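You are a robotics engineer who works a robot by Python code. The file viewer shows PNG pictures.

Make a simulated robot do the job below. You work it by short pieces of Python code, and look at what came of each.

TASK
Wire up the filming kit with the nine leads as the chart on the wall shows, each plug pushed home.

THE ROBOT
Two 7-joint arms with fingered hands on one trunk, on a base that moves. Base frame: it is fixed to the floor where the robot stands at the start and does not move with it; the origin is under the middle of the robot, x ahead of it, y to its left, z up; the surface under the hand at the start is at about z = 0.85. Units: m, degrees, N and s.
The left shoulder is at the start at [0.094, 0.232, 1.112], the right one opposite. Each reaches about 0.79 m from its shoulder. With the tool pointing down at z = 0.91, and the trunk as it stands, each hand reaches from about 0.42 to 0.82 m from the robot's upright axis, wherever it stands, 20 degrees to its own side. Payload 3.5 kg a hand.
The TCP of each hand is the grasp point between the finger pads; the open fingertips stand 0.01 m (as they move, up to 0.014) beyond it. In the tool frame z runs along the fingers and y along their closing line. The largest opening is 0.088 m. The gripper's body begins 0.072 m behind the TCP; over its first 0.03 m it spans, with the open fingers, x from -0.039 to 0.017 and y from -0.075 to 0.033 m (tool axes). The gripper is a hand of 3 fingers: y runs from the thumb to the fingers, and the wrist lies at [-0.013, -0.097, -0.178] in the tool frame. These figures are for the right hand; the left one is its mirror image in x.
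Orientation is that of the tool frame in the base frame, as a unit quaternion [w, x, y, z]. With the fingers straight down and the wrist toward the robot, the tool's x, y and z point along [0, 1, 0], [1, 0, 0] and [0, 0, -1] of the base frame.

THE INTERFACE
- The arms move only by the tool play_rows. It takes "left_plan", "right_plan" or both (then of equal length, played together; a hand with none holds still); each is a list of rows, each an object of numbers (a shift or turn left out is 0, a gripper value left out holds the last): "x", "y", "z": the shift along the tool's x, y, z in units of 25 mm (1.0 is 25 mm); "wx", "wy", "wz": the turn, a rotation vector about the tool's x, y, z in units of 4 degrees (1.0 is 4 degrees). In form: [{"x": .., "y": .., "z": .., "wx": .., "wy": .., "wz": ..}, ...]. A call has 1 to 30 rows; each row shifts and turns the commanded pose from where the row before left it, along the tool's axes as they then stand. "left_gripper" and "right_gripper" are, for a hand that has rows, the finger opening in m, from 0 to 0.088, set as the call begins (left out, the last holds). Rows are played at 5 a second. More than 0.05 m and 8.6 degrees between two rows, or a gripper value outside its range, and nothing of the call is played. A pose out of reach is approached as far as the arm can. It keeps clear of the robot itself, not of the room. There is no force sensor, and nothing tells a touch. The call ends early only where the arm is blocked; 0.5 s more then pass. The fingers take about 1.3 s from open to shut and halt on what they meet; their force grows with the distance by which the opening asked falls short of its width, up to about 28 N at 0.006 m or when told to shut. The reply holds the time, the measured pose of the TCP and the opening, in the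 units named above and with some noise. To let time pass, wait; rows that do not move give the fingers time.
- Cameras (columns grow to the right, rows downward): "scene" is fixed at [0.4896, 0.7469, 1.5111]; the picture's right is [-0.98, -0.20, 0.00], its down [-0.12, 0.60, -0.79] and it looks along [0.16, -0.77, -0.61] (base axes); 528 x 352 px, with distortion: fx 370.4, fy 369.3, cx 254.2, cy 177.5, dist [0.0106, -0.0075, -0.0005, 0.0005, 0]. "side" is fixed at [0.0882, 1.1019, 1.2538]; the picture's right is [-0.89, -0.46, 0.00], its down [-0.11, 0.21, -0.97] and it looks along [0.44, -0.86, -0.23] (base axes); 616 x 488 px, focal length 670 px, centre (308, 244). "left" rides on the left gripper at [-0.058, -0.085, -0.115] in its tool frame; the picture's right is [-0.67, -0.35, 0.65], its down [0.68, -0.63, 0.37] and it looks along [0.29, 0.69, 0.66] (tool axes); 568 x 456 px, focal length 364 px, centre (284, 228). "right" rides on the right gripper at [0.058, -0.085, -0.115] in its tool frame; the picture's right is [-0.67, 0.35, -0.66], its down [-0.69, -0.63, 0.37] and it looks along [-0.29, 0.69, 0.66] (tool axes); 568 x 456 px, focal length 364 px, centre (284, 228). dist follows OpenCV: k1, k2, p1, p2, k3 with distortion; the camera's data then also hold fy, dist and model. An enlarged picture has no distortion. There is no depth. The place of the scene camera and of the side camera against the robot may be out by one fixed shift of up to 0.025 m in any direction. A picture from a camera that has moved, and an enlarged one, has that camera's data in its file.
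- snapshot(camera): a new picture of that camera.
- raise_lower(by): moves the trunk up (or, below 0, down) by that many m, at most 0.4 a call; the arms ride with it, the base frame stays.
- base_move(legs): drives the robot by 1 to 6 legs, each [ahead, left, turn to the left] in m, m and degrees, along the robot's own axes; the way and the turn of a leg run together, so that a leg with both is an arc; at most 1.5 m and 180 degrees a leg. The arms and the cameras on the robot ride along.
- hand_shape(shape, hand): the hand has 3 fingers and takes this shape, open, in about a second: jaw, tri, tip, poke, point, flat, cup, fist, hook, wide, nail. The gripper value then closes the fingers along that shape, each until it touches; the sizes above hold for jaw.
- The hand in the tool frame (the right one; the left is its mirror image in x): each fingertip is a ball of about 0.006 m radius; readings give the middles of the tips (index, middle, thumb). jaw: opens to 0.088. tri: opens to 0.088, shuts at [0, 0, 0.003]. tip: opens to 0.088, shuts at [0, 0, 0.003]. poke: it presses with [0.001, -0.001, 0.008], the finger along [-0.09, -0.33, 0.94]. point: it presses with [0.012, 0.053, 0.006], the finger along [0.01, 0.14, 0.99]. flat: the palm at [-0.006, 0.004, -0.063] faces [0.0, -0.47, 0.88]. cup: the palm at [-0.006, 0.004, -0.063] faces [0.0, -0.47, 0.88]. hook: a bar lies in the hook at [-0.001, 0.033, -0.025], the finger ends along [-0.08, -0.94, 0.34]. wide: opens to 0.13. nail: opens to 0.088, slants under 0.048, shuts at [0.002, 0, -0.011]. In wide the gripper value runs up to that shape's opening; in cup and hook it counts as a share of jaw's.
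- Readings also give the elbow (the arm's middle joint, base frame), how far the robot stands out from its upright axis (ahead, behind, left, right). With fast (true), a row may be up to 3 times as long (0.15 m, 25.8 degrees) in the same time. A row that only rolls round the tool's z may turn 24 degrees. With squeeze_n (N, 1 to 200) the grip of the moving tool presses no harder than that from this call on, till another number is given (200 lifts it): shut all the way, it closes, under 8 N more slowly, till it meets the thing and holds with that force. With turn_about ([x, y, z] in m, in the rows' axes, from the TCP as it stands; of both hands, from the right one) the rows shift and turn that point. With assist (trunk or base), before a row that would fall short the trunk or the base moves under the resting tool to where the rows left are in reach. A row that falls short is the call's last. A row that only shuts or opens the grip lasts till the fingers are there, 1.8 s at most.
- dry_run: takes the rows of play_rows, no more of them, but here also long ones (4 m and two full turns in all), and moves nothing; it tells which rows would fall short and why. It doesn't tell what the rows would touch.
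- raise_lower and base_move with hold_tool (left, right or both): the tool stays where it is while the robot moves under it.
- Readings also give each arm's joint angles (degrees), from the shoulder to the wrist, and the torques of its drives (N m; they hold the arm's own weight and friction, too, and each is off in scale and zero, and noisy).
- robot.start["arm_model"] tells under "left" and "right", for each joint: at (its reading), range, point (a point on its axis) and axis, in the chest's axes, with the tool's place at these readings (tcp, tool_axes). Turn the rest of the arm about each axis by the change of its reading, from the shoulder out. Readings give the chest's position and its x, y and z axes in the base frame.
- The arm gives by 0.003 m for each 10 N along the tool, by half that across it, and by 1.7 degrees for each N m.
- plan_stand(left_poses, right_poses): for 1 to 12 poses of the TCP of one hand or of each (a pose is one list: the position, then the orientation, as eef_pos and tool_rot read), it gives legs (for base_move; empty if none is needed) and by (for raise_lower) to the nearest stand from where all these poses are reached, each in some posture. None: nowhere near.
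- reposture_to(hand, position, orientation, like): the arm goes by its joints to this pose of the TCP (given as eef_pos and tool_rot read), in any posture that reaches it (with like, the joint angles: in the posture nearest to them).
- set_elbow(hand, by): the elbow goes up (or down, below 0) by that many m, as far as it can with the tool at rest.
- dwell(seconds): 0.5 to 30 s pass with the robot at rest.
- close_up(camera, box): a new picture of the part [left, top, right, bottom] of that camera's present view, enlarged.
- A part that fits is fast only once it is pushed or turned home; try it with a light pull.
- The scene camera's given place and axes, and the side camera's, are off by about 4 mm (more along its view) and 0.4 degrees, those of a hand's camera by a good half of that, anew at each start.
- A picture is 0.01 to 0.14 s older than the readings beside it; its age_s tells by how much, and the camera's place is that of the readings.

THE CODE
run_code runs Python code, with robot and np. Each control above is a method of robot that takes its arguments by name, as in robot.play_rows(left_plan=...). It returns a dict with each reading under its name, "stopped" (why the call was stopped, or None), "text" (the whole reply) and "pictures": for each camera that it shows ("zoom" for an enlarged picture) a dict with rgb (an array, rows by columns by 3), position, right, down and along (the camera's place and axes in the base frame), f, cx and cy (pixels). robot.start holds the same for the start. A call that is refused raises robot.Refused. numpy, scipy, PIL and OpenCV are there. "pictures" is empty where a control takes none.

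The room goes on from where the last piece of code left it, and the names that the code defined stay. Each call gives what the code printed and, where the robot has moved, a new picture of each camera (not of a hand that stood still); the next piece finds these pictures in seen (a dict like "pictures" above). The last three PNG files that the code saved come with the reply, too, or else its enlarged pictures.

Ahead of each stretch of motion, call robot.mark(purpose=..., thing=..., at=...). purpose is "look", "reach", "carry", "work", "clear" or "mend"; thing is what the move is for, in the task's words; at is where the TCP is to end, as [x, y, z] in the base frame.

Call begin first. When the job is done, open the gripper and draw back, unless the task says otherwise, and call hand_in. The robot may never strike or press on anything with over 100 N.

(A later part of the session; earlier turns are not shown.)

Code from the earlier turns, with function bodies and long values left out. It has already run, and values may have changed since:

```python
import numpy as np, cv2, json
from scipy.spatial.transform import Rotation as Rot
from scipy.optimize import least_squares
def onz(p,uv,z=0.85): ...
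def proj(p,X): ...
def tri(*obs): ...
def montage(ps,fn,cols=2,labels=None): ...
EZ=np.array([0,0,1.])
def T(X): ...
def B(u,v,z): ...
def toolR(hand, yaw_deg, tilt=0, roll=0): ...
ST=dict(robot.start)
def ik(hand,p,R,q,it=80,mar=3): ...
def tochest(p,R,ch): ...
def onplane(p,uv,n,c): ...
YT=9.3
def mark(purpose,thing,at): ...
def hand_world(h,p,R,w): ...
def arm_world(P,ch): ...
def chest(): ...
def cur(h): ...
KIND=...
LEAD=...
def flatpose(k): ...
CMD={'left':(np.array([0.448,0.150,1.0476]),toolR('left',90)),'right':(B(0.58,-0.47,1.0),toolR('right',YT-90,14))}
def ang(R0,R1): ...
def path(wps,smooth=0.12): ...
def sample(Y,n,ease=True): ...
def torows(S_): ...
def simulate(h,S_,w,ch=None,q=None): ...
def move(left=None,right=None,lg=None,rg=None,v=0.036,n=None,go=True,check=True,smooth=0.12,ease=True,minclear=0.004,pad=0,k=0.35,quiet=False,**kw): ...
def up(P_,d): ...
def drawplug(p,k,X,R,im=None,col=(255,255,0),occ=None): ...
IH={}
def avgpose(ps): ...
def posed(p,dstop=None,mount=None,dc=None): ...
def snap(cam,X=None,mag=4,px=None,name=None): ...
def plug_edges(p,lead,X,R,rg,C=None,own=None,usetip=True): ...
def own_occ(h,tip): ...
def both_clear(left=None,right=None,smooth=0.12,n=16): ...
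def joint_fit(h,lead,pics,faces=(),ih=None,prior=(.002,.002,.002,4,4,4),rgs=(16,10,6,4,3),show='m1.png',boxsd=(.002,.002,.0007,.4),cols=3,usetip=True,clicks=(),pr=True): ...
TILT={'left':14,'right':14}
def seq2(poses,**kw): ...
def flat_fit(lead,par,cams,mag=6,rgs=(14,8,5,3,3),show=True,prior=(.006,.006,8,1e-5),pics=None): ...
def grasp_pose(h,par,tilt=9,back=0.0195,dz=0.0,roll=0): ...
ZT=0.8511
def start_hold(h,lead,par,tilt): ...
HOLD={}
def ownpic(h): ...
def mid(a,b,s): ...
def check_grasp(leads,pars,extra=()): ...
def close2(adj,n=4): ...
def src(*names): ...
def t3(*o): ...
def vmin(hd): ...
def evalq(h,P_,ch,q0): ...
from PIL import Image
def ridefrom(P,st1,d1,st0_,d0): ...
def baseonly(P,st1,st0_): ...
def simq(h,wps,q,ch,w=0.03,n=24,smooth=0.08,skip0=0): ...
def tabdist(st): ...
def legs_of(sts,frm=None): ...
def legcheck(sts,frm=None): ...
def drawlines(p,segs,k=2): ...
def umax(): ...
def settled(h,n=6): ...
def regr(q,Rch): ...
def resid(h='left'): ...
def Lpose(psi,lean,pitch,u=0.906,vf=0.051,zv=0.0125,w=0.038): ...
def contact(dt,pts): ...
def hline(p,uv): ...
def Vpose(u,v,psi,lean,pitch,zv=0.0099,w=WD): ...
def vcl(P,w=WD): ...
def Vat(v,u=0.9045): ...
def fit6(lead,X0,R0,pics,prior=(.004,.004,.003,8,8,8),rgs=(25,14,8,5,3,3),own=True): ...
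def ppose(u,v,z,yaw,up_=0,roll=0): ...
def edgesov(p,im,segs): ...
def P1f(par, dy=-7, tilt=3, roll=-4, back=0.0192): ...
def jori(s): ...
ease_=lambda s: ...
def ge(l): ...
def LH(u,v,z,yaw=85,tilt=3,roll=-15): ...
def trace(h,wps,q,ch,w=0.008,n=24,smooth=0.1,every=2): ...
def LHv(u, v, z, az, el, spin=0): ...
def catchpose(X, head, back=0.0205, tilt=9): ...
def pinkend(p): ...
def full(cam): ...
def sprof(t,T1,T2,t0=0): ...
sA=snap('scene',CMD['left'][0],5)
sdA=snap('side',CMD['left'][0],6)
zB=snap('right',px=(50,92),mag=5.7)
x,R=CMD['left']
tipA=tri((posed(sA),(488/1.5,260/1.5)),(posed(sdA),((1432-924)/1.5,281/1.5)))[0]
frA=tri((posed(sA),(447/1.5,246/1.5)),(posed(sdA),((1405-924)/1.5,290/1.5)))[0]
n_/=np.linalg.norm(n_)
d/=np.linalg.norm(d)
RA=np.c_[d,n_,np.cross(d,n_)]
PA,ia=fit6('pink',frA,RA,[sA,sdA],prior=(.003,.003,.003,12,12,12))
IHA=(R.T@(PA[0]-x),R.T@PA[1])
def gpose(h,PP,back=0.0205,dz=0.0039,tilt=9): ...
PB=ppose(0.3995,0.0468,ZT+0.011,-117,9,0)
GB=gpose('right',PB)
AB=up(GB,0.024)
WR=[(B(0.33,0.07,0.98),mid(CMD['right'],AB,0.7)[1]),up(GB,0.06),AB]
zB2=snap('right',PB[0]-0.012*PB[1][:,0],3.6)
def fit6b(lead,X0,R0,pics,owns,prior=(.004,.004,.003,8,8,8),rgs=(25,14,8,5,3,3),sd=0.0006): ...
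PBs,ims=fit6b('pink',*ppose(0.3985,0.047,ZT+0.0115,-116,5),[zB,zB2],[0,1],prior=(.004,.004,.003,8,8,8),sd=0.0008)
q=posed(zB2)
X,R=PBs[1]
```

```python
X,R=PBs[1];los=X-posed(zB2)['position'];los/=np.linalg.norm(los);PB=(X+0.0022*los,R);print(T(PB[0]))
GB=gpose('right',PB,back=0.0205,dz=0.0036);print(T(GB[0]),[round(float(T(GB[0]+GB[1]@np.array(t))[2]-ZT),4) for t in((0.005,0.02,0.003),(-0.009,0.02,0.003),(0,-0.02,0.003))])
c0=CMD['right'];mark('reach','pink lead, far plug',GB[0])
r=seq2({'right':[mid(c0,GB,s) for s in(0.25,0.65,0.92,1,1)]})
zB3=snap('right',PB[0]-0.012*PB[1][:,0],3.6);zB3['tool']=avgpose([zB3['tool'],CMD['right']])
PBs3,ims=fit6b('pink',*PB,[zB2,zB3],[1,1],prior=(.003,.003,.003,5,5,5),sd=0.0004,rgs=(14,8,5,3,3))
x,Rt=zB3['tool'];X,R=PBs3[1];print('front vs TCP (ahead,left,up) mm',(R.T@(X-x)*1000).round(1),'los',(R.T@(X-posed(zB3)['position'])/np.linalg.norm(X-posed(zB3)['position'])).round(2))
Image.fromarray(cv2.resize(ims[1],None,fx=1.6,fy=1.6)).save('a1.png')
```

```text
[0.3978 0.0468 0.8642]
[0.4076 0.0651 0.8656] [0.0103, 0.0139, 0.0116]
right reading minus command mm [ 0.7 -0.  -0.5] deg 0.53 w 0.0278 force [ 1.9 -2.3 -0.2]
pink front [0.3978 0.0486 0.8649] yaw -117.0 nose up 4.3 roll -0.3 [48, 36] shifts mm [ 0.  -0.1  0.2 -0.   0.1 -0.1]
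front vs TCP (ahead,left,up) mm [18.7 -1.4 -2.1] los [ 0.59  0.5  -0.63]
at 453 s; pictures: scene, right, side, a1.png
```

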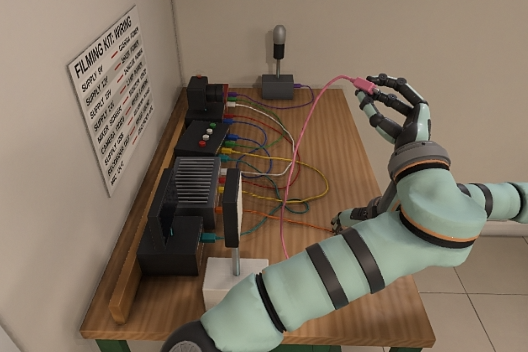

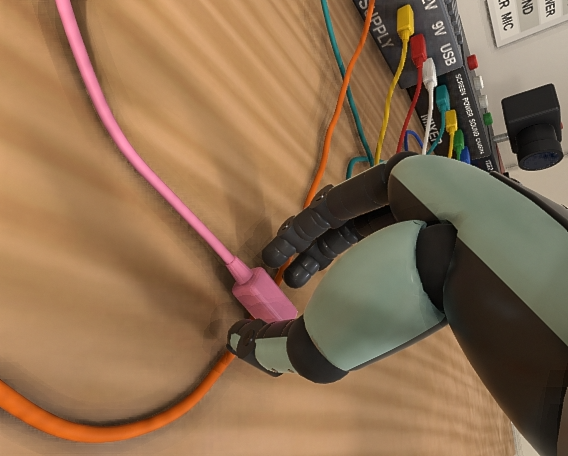

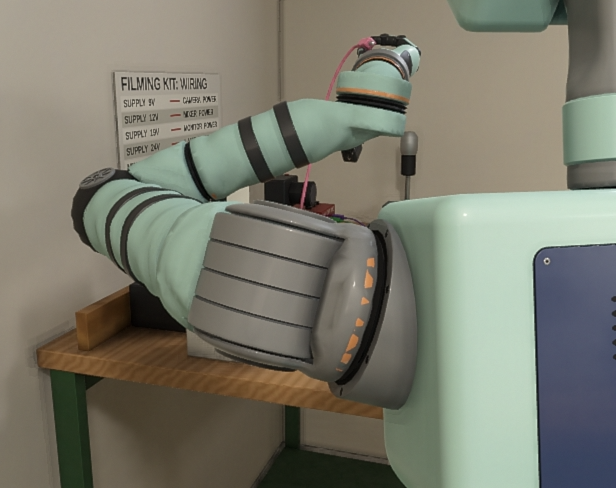

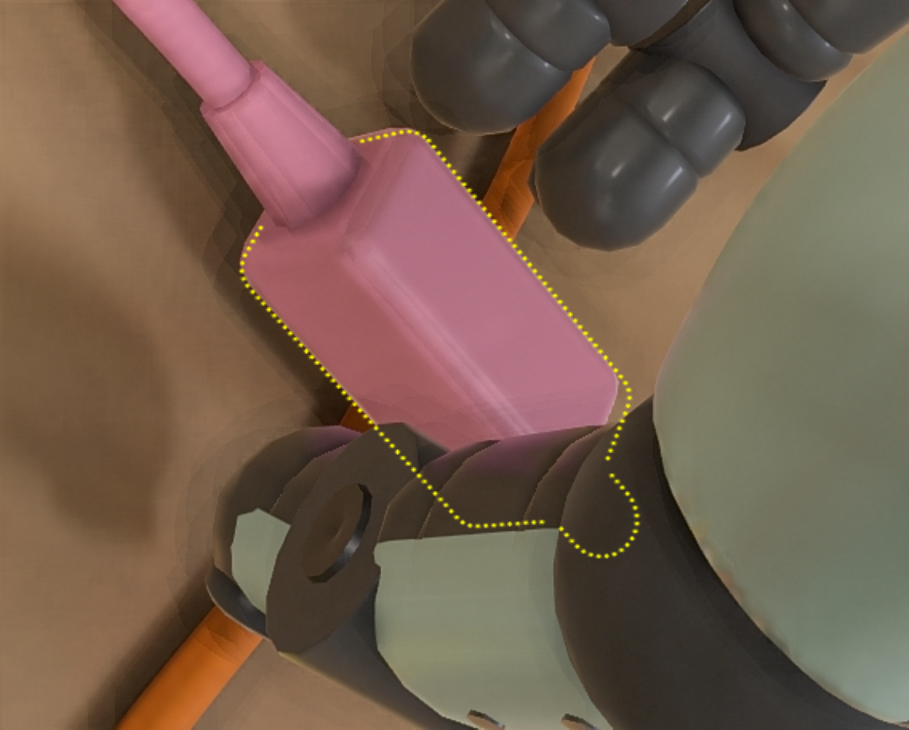

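```python
close2({'right':(R@np.array([-0.0008,-0.0004,0.0002]),0.5)})
x,Rt=avgpose([CMD['right'],cur('right')]);Xb=X+R@np.array([0.0007,0.001,-0.0012])
IH['right']=(Rt.T@(Xb-x),Rt.T@R);TILT['right']=9;HOLD['right']='pink'
GR=joint_fit('right','pink',[ownpic('right')],prior=(.002,.002,.0015,4,3,5),show=None);Image.fromarray(cv2.resize(GR['ims'][0],None,fx=1.6,fy=1.6)).save('a1.png')
```

```text
right 0.0084 [[0.0049, 0.009, 0.0033], [-0.0093, 0.0094, 0.0037], [0.0, -0.0118, 0.0037]] [0.4074 0.0653 0.8658]
right right:32pts med0.14
  in hand: front mm [19.9 -2.2 -5.3] roll/pitch-down/yaw [1.2 2.6 0.6] maxprior 0.0 los -0.1 score 30
at 455 s; pictures: scene, right, side, a1.png
```

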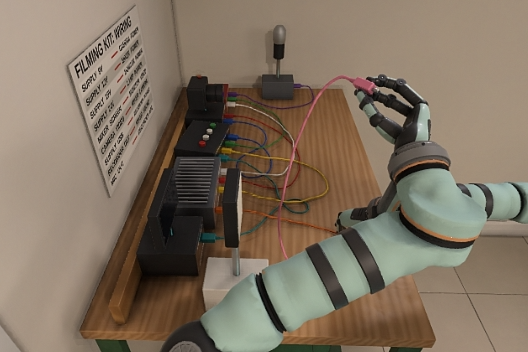

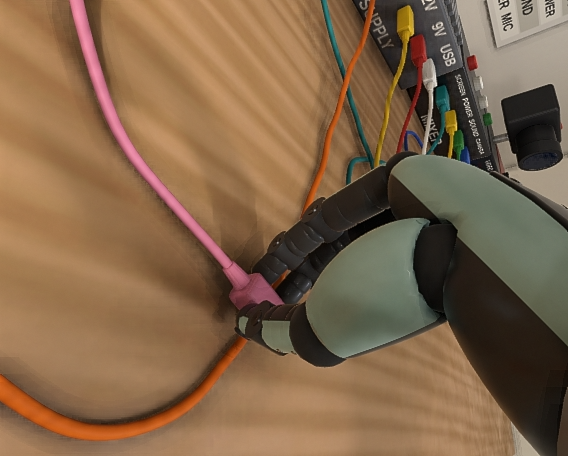

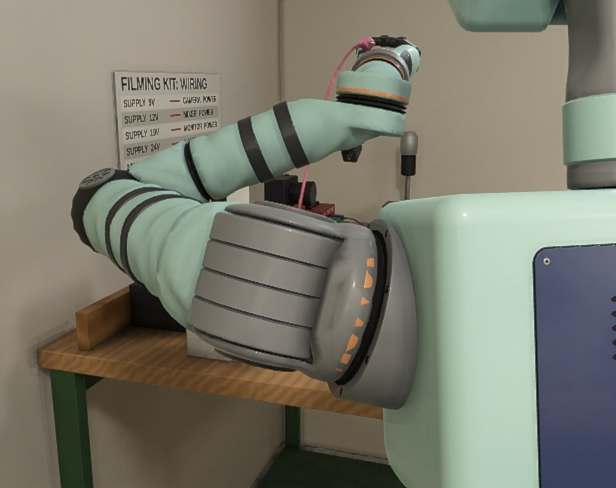

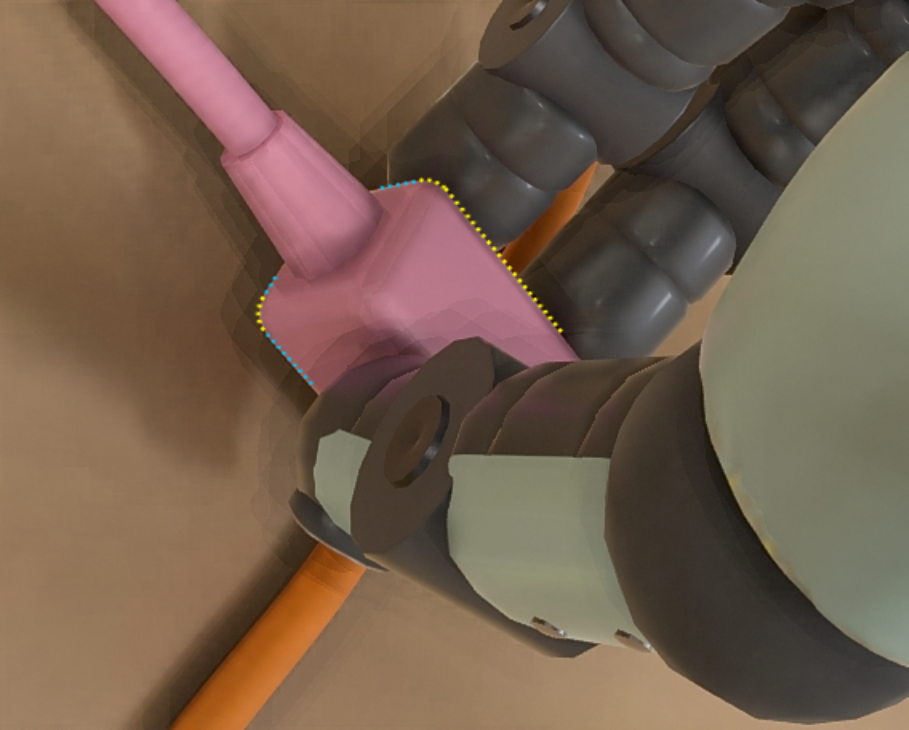

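```python
IH['right']=GR['ih']
Rl=toolR('left',30+YT,-30,0);relief=IHA[0]-0.04*IHA[1][:,0]
SD=(B(0.468,0.115,ZT+0.0075)-Rl@relief,Rl);print('TCP',T(SD[0]),'A dir',T(Rl@IHA[1][:,0]).round(2),'rear low corner',min(T(SD[0]+Rl@(IHA[0]-0.03*IHA[1][:,0]+0.00625*(a*IHA[1][:,1]+b*IHA[1][:,2])))[2] for a in(-1,1) for b in(-1,1))-ZT)
RH=(B(0.04,-0.135,1.03),toolR('right',-120+YT,50,0));cl,cr=CMD['left'],CMD['right']
WL=[(B(0.43,0.12,1.13),mid(cl,SD,0.5)[1]),(B(0.415,0.085,0.97),mid(cl,SD,0.92)[1]),(SD[0]+B(-0.03,-0.017,0.022),Rl),SD]
WR=[up(cr,0.03),(B(0.30,0.0,0.97),mid(cr,RH,0.4)[1]),RH]
print(both_clear(left=WL,right=WR))
SL_=sample(path([cl]+WL,0.1)[0],26);SR_=sample(path([cr]+WR,0.1)[0],26);print([round(float(np.linalg.norm(a[0]-b[0])),2) for a,b in zip(SL_,SR_)])
trace('left',[cl]+WL,ST['left_joint angles'],chest(),n=26,every=4);trace('right',[cr]+WR,ST['right_joint angles'],chest(),n=26,every=5)
```

```text
TCP [0.4814 0.121  0.881 ] A dir [0.68 0.42 0.6 ] rear low corner 0.006921198159165698
(0.094, 6)
[0.43, 0.42, 0.4, 0.38, 0.36, 0.34, 0.32, 0.31, 0.29, 0.28, 0.27, 0.27, 0.27, 0.27, 0.27, 0.28, 0.29, 0.3, 0.31, 0.33, 0.34, 0.36, 0.39, 0.44, 0.48, 0.52, 0.53]
0 [0.47 0.18 1.28] [ 90.  48. -44. 128.  22. -83.   8.] 0.0 (0.1735, 'panel') (0.1485, 'panel') elbow [0.66 0.48 1.11] -105
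4 [0.46  0.165 1.241] [  86.   34.  -41.  125.   26. -100.   20.] 0.0 (0.1896, 'panel') (0.118, 'panel') elbow [0.62 0.44 1.07] -114
8 [0.445 0.143 1.187] [  81.   18.  -34.  118.   28. -115.   35.] 0.0 (0.1878, 'panel') (0.1061, 'panel') elbow [0.56 0.4  1.02] -129
12 [0.431 0.121 1.133] [  77.    4.  -26.  110.   30. -122.   49.] 0.0 (0.2038, 'panel') (0.0972, 'table') elbow [0.5  0.39 0.98] -145
16 [0.424 0.106 1.066] [  70.   -4.  -18.  104.   31. -122.   60.] 0.0 (0.2117, 'panel') (0.0777, 'table') elbow [0.46 0.4  0.95] -160
20 [0.418 0.091 0.997] [  64.   -9.  -10.   98.   35. -117.   68.] 0.0 (0.1821, 'panel') (0.0743, 'table') elbow [0.44 0.42 0.92] -173
24 [0.458 0.107 0.899] [  51.   -7.   -2.   97.   43. -107.   67.] 0.0 (0.0884, 'plug_lamp') (0.0749, 'table') elbow [0.45 0.46 0.87] 179
26 [0.481 0.121 0.881] [  47.   -4.   -0.   98.   45. -106.   64.] 0.0 (0.0609, 'plug_lamp') (0.0737, 'table') elbow [0.46 0.48 0.86] 179
0 [0.408 0.066 0.866] [ 78.  42. -62.  96.  67. -84.  59.] 0.0 (0.1642, 'plug_lamp') (0.1445, 'table') elbow [0.05 0.13 1.03] 102
5 [0.376 0.05  0.918] [ 81.  49. -60. 102.  74. -91.  59.] 0.0 (0.2071, 'plug_lamp') (0.1928, 'table') elbow [0.03 0.12 1.06] 99
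10 [0.302 0.001 0.968] [ 82.  61. -57. 108.  76. -93.  52.] 0.0 (0.2961, 'plug_lamp') (0.2401, 'table') elbow [-0.03  0.12  1.1 ] 96
15 [ 0.214 -0.045  0.99 ] [ 77.  76. -54. 112.  74. -85.  41.] 0.0 (0.3849, 'plug_lamp') (0.2785, 'table') elbow [-0.1   0.14  1.11] 92
20 [ 0.125 -0.091  1.01 ] [ 70.  89. -51. 111.  71. -72.  27.] 0.0 (0.476, 'plug_lamp') (0.3269, 'table') elbow [-0.16  0.18  1.14] 87
25 [ 0.045 -0.132  1.029] [ 65.  99. -50. 106.  68. -56.  14.] 0.0 (0.5604, 'plug_lamp') (0.3534, 'table') elbow [-0.2   0.21  1.16] 81
26 [ 0.04  -0.135  1.03 ] [ 65.  99. -50. 105.  67. -55.  13.] 0.0 (0.5656, 'plug_lamp') (0.3537, 'table') elbow [-0.2   0.21  1.16] 81
at 455 s; pictures: none, as the robot has not moved
```

```python
def atS(Y,s): y=np.array([np.interp(s*300,np.arange(301),Y[:,j]) for j in range(7)]);return y[:3],Rot.from_quat(y[3:]).as_matrix()
def timed(h,wps,n,t0,t1,ramp=0.7,smooth=0.1):
    Y=path([CMD[h]]+list(wps),smooth)[0];ts=0.2*np.arange(1,n+1);return [atS(Y,s) for s in sprof(ts,t1-t0-ramp,ramp,t0)]
def playboth(Ps,gs={},go=True,minclear=0.004,**kw):
    ok=True
    for h,P_ in Ps.items():
        t=simulate(h,P_,gs.get(h,ST[h+'_width']));st=[max(f(a,b) for a,b in zip([CMD[h]]+P_[:-1],P_)) for f in(lambda a,b:ang(a[1],b[1]),lambda a,b:np.linalg.norm(a[0]-b[0]))];print(t[0],'steps',np.round(st,3));ok&=t[1]>minclear and t[2]>0.008 and st[0]<8.55 and st[1]<0.0495
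    if len(Ps)==2:
        ch=chest();S_={}
        for h,P_ in Ps.items():
            q=np.array(ST[h+'_joint angles']);S_[h]=[]
            for p,R in P_: q,e,P7=ik(h,*tochest(p,R,ch),q,mar=1);S_[h].append(np.r_[hand_world(h,p,R,gs.get(h,ST[h+'_width'])),arm_world(P7,ch)])
        m=min((round(float((np.linalg.norm(a[:,None,:3]-b[None,:,:3],axis=2)-a[:,3:]-b[None,:,3]).min()),3),i) for i,(a,b) in enumerate(zip(S_['left'],S_['right'])));print('between arms',m,'hands apart',[round(float(np.linalg.norm(a[0]-b[0])),2) for a,b in zip(Ps['left'],Ps['right'])][::2]);ok&=m[0]>0.015
    t=robot.dry_run(**{h+'_plan':torows([CMD[h]]+P_) for h,P_ in Ps.items()})['text'].split('\n');t=[x for x in t if 'fingertips' not in x];print(t);ok&=t[0].startswith('every')
    if not(go and ok):
        if go: print('NOT PLAYED')
        return None
    r=seq2(Ps,**{h+'_gripper':g for h,g in gs.items()},**kw)
    for h in Ps: print(h,ST[h+'_joint angles'],'elbow',T(ST[h+'_elbow']).round(3))
    return r
n=27;Ps={'left':timed('left',WL,n,0.0,5.4,0.8),'right':timed('right',WR,n,0,3.8,0.9)}
mark('mend','pink lead, near plug',SD[0])
r=playboth(Ps)
if r: montage([cv2.resize(i['rgb'],None,fx=1.5,fy=1.5) for i in(snap('scene',SD[0],4),ownpic('right'))],'a1.png',2)
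```

```text
left: hand (0.0609, 'plug_lamp', 46, 26) arm (0.0737, 'table', 9, 26) joint margin (13, 2, 20) ikerr 0.0001 end [  47.   -4.   -0.   98.   45. -106.   64.] sw 179 steps [6.497 0.037]
right: hand (0.1642, 'plug_lamp', 35, 0) arm (0.1482, 'table', 12, 0) joint margin (32, 4, 10) ikerr 0.0002 end [ 65.  99. -50. 105.  67. -55.  13.] sw 81 steps [3.03  0.033]
between arms (0.11, 6) hands apart [0.43, 0.39, 0.35, 0.32, 0.32, 0.33, 0.37, 0.41, 0.44, 0.44, 0.44, 0.47, 0.51, 0.53]
['every row is in reach']
left reading minus command mm [-1.8  1.1 -0.6] deg 0.15 w 0.0009 force [-1.2  4.   4.4]
right reading minus command mm [ 2.4 -1.2 -0.7] deg 0.33 w 0.0073 force [-2.3 -5.3 -1.7]
left [51.5, 19.4, -21.9, 100.1, 58.0, -94.4, 82.9] elbow [0.57  0.504 0.889]
right [66.4, 99.8, -51.6, 105.9, 67.4, -55.7, 13.4] elbow [-0.196  0.211  1.163]
at 462 s; pictures: scene, right, left, side, a1.png
```

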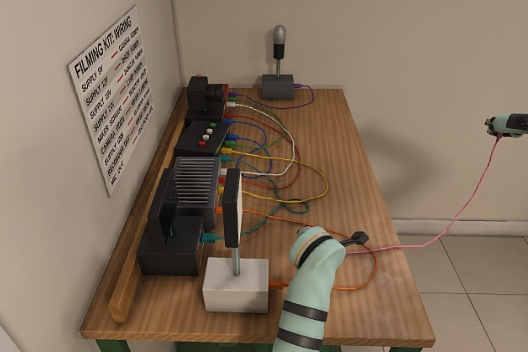

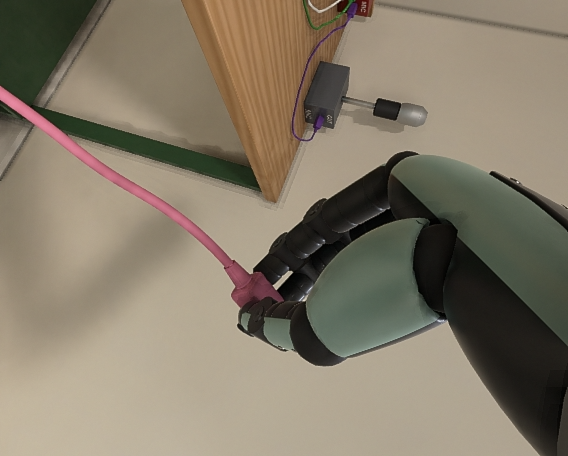

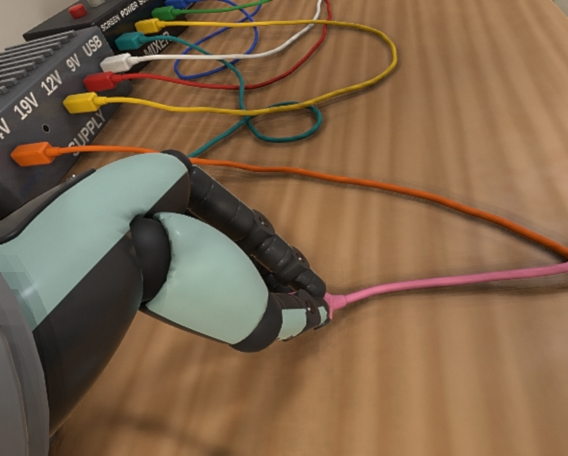

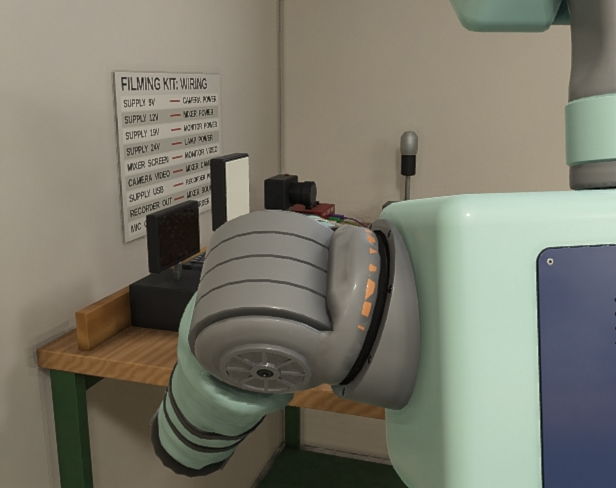

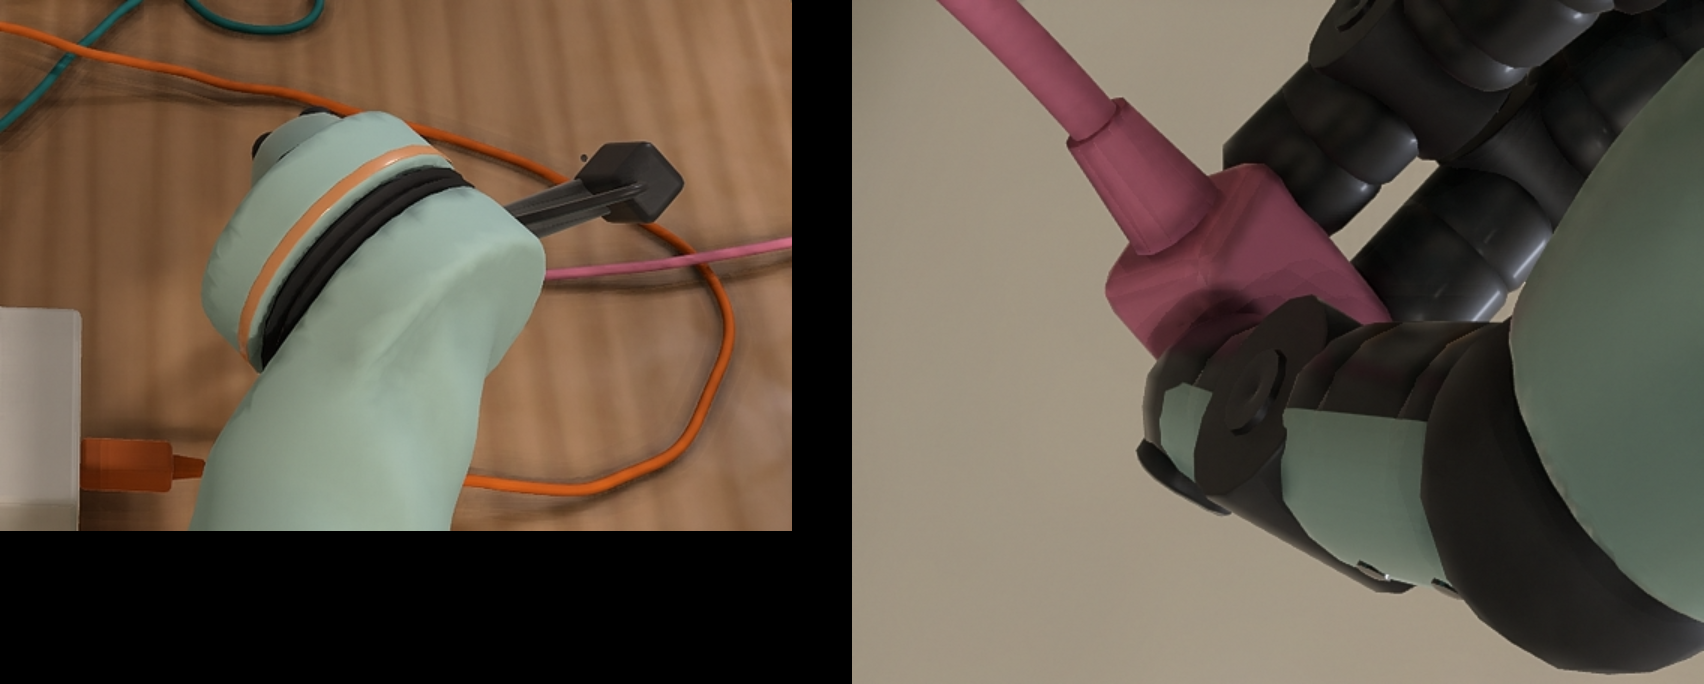

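```python
cl=CMD['left'];AA=up(grasp_pose('left',(0.503,0.134,26),9,0.0195),0.024);print(T(AA[0]))
Ps=[cl]*3+[(lambda P,s:(P[0]+0.004*np.sin(np.pi*s)*EZ,P[1]))(mid(cl,AA,s),s) for s in(0.08,0.24,0.43,0.62,0.80,0.94,1,1)]
mark('mend','pink lead, near plug',AA[0])
r=playboth({'left':Ps},gs={'left':0.028})
HOLD.pop('left',None)
montage([cv2.resize(i['rgb'],None,fx=1.5,fy=1.5) for i in(snap('scene',B(0.49,0.125,0.86),6),snap('left',B(0.49,0.125,0.857),3))],'a1.png',2)
```

```text
[0.4817 0.1236 0.8843]
left: hand (0.0609, 'plug_lamp', 46, 0) arm (0.0714, 'lamp', 11, 0) joint margin (37, 6, 9) ikerr 0.0002 end [  67.   15.  -36.   90.   59. -127.   88.] sw -138 steps [7.447 0.002]
['every row is in reach']
left reading minus command mm [-1.6 -1.4  0.5] deg 0.13 w 0.0288 force [-3.1  3.9  7.4]
left [66.6, 14.1, -35.1, 90.8, 58.5, -127.9, 88.2] elbow [0.546 0.434 0.938]
at 465 s; pictures: scene, left, side, a1.png
```

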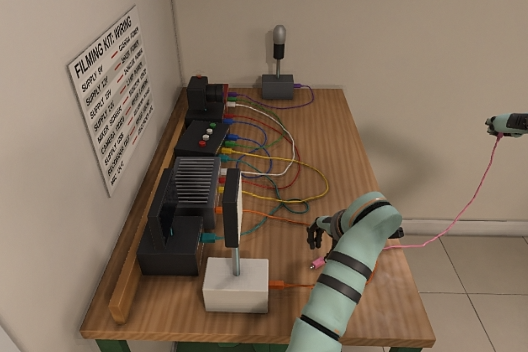

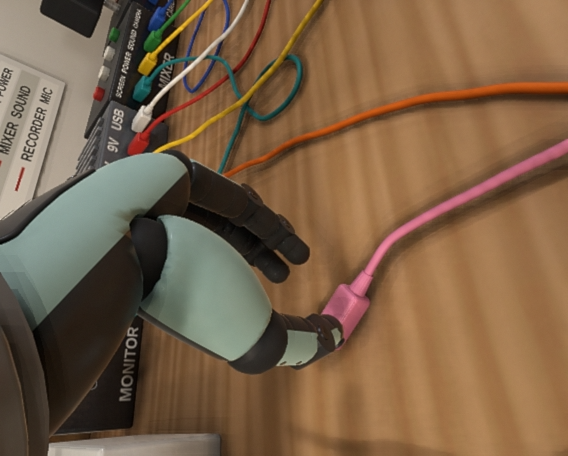

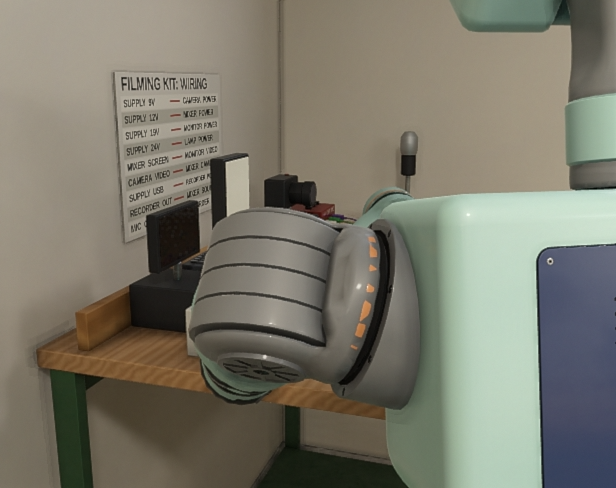

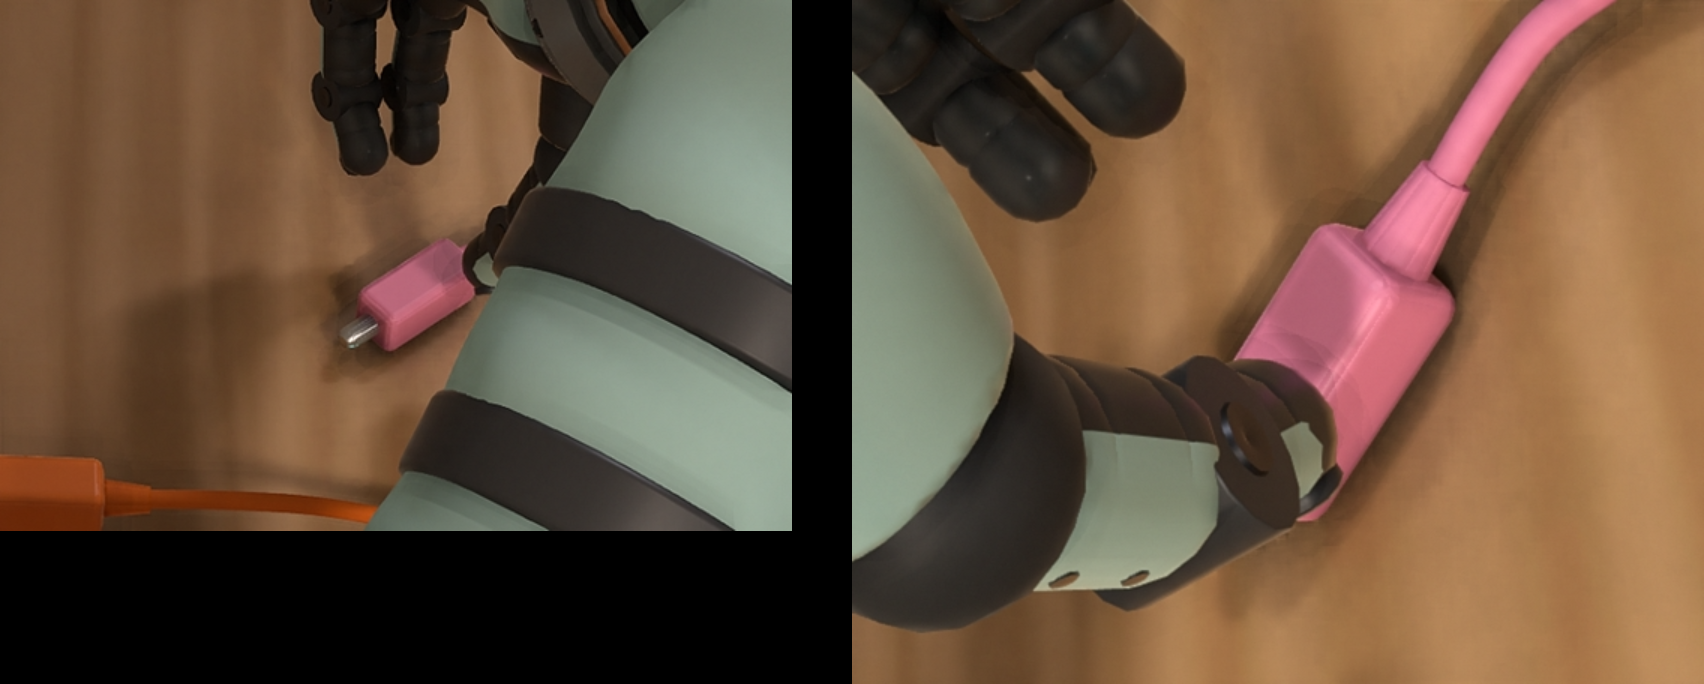

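```python
ps=[snap('scene',B(0.49,0.125,0.86),6),snap('left',B(0.49,0.13,0.857),4)];q=posed(ps[0])
fr=T(onz(q,(377/1.5,320/1.5),ZT+0.00625));tp=T(onz(q,(348/1.5,338/1.5),ZT+0.00625));yw=np.degrees(np.arctan2(tp[1]-fr[1],tp[0]-fr[0]));print(fr,yw)
pa,ims=flat_fit('pink',[fr[0],fr[1],yw],['scene','left'],pics=ps,rgs=(20,14,8,5,3,3))
pa1,_=flat_fit('pink',pa,['left'],pics=ps[1:],prior=(.002,.002,3,1e-5));pa0,_=flat_fit('pink',pa,['scene'],pics=ps[:1],prior=(.002,.002,3,1e-5))
montage([cv2.resize(i,None,fx=1.5,fy=1.5) for i in ims],'a1.png',2)
```

```text
[0.4956 0.1394 0.8573] 37.03710158904738
pink [ 0.4967  0.1399 38.4018] [57, 51]
pink [ 0.4967  0.1399 38.4235] [51]
pink [ 0.4973  0.1404 38.0567] [57]
at 465 s; pictures: a1.png
```

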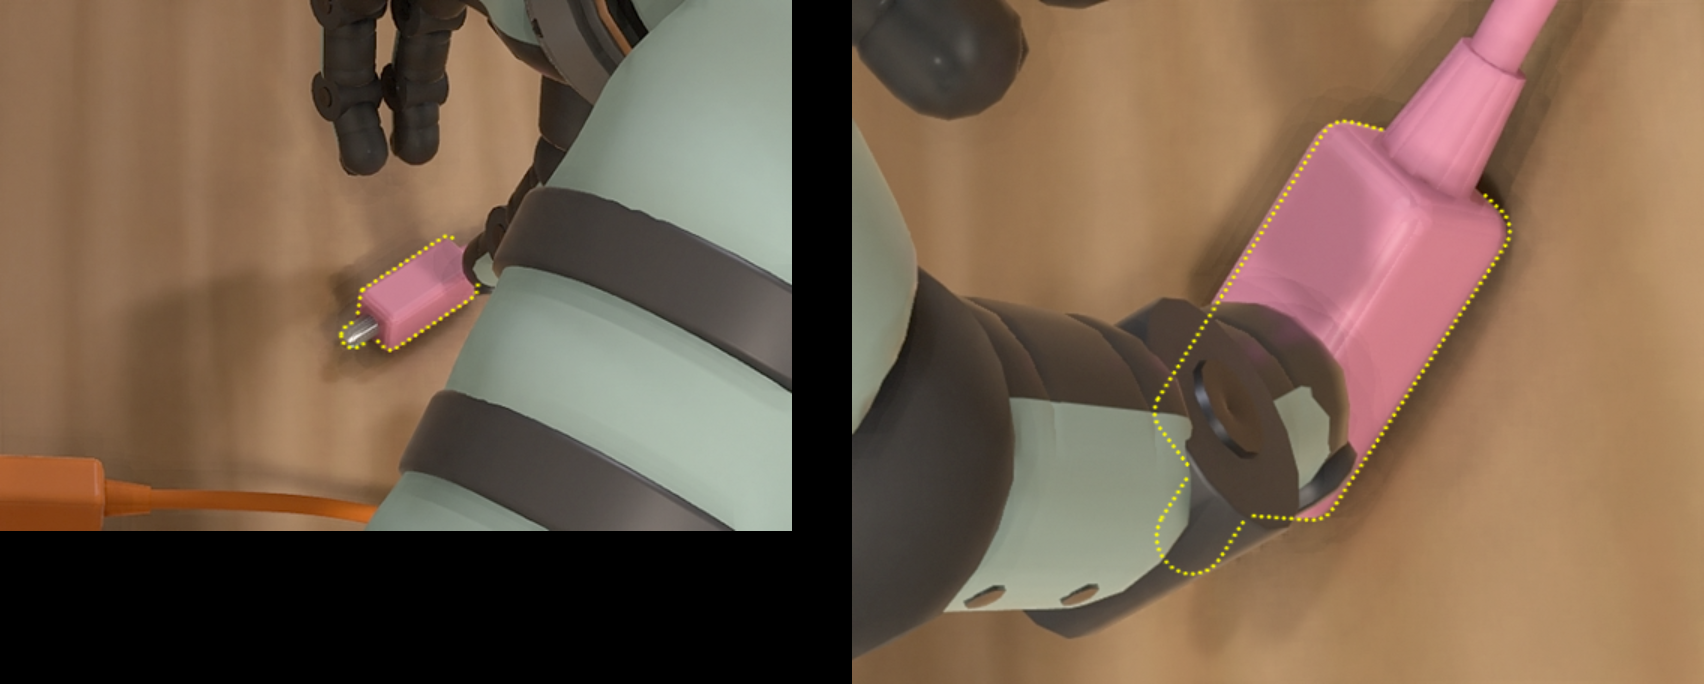

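```python
CMD['left']=avgpose([CMD['left'],cur('left'),ps[1]['tool']]);c0=CMD['left']
GA=grasp_pose('left',pa,9,0.0188,dz=0.0003)
mark('mend','pink lead, near plug',GA[0])
Ps=[(lambda P,s,t:(np.r_[P[0][:2],c0[0][2]+t*(GA[0][2]-c0[0][2])],P[1]))(mid(c0,GA,s),s,t) for s,t in((0.25,0.1),(0.65,0.35),(0.95,0.68),(1,0.93),(1,1),(1,1))]
r=playboth({'left':Ps})
pp=check_grasp({'left':'pink'},{'left':pa})
```

```text
left: hand (0.0998, 'plug_lamp', 24, 0) arm (0.0799, 'table', 7, 4) joint margin (29, 6, 2) ikerr 0.0000 end [  65.   10.  -35.   86.   54. -134.  100.] sw -142 steps [4.966 0.008]
['every row is in reach']
left reading minus command mm [ 0.8 -0.1 -0.3] deg 0.05 w 0.029 force [-3.6  3.2  4.8]
left [66.8, 12.5, -38.4, 86.9, 58.6, -134.0, 103.9] elbow [0.536 0.433 0.937]
pink [ 0.4976  0.1405 38.1139] [54]
left front vs TCP (ahead,left,up) mm [20.1  0.3 -3.4]
at 467 s; pictures: scene, left, side, b2.png
```

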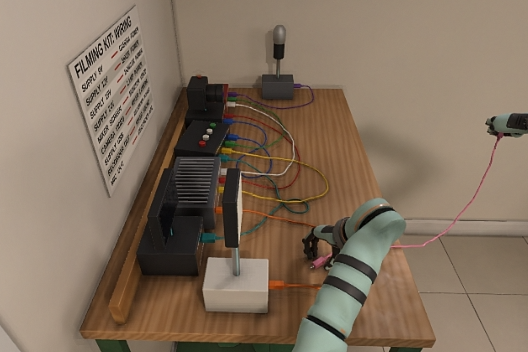

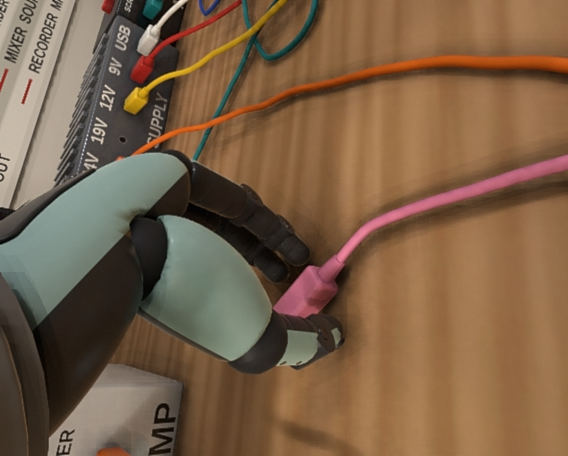

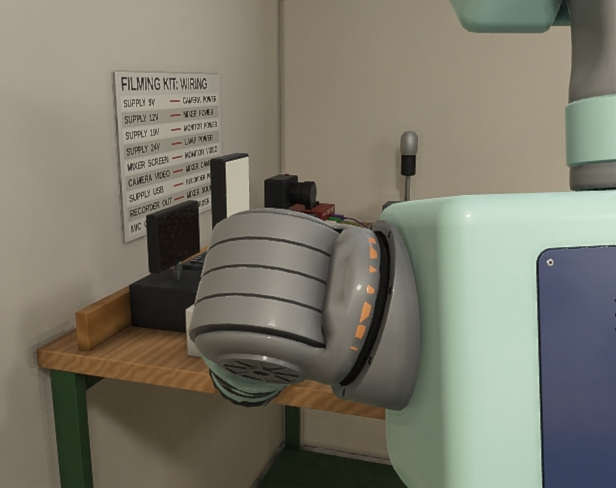

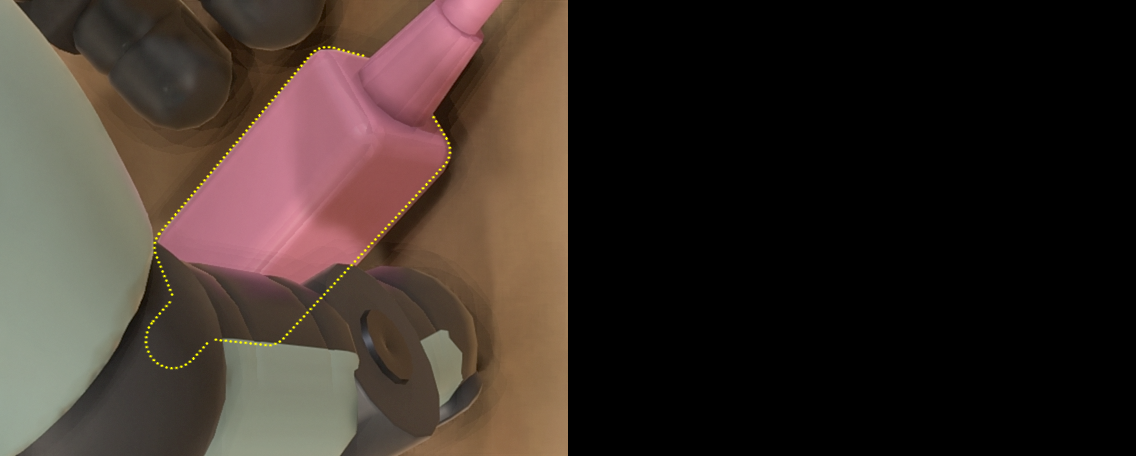

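```python
X,R=flatpose(KIND['dc'])(list(pp['left'])+[0]);x,Rt=avgpose([CMD['left'],cur('left')]);e=R.T@(X-x)-[0.0193,0,-0.0036]
close2({'left':(R@e,-0.2)})
start_hold('left','pink',pp['left'],9)
GL=joint_fit('left','pink',[ownpic('left'),snap('scene',CMD['left'][0],6)],prior=(.002,.002,.001,4,3,5),show=None);IH['left']=GL['ih']
GR=joint_fit('right','pink',[ownpic('right')],prior=(.002,.002,.0015,4,4,5),show=None)
montage([GL['ims'][0],GL['ims'][1],GR['ims'][0]],'a1.png',3)
```

```text
left 0.0099 [[-0.0046, 0.0077, 0.0035], [0.0093, 0.0081, 0.0047], [0.0007, -0.0148, 0.0025]] [0.4811 0.1281 0.8625]
left left:43pts med0.25; scene:50pts med0.62
  in hand: front mm [19.3  3.6 -4.4] roll/pitch-down/yaw [ 2.8 -0.7  5.1] maxprior 0.5 los -3.0 score 73
right right:42pts med0.34
  in hand: front mm [21.  -1.9 -5.2] roll/pitch-down/yaw [-3.   0.9 -1. ] maxprior 0.0 los 0.6 score 35
at 469 s; pictures: scene, left, side, a1.png
```

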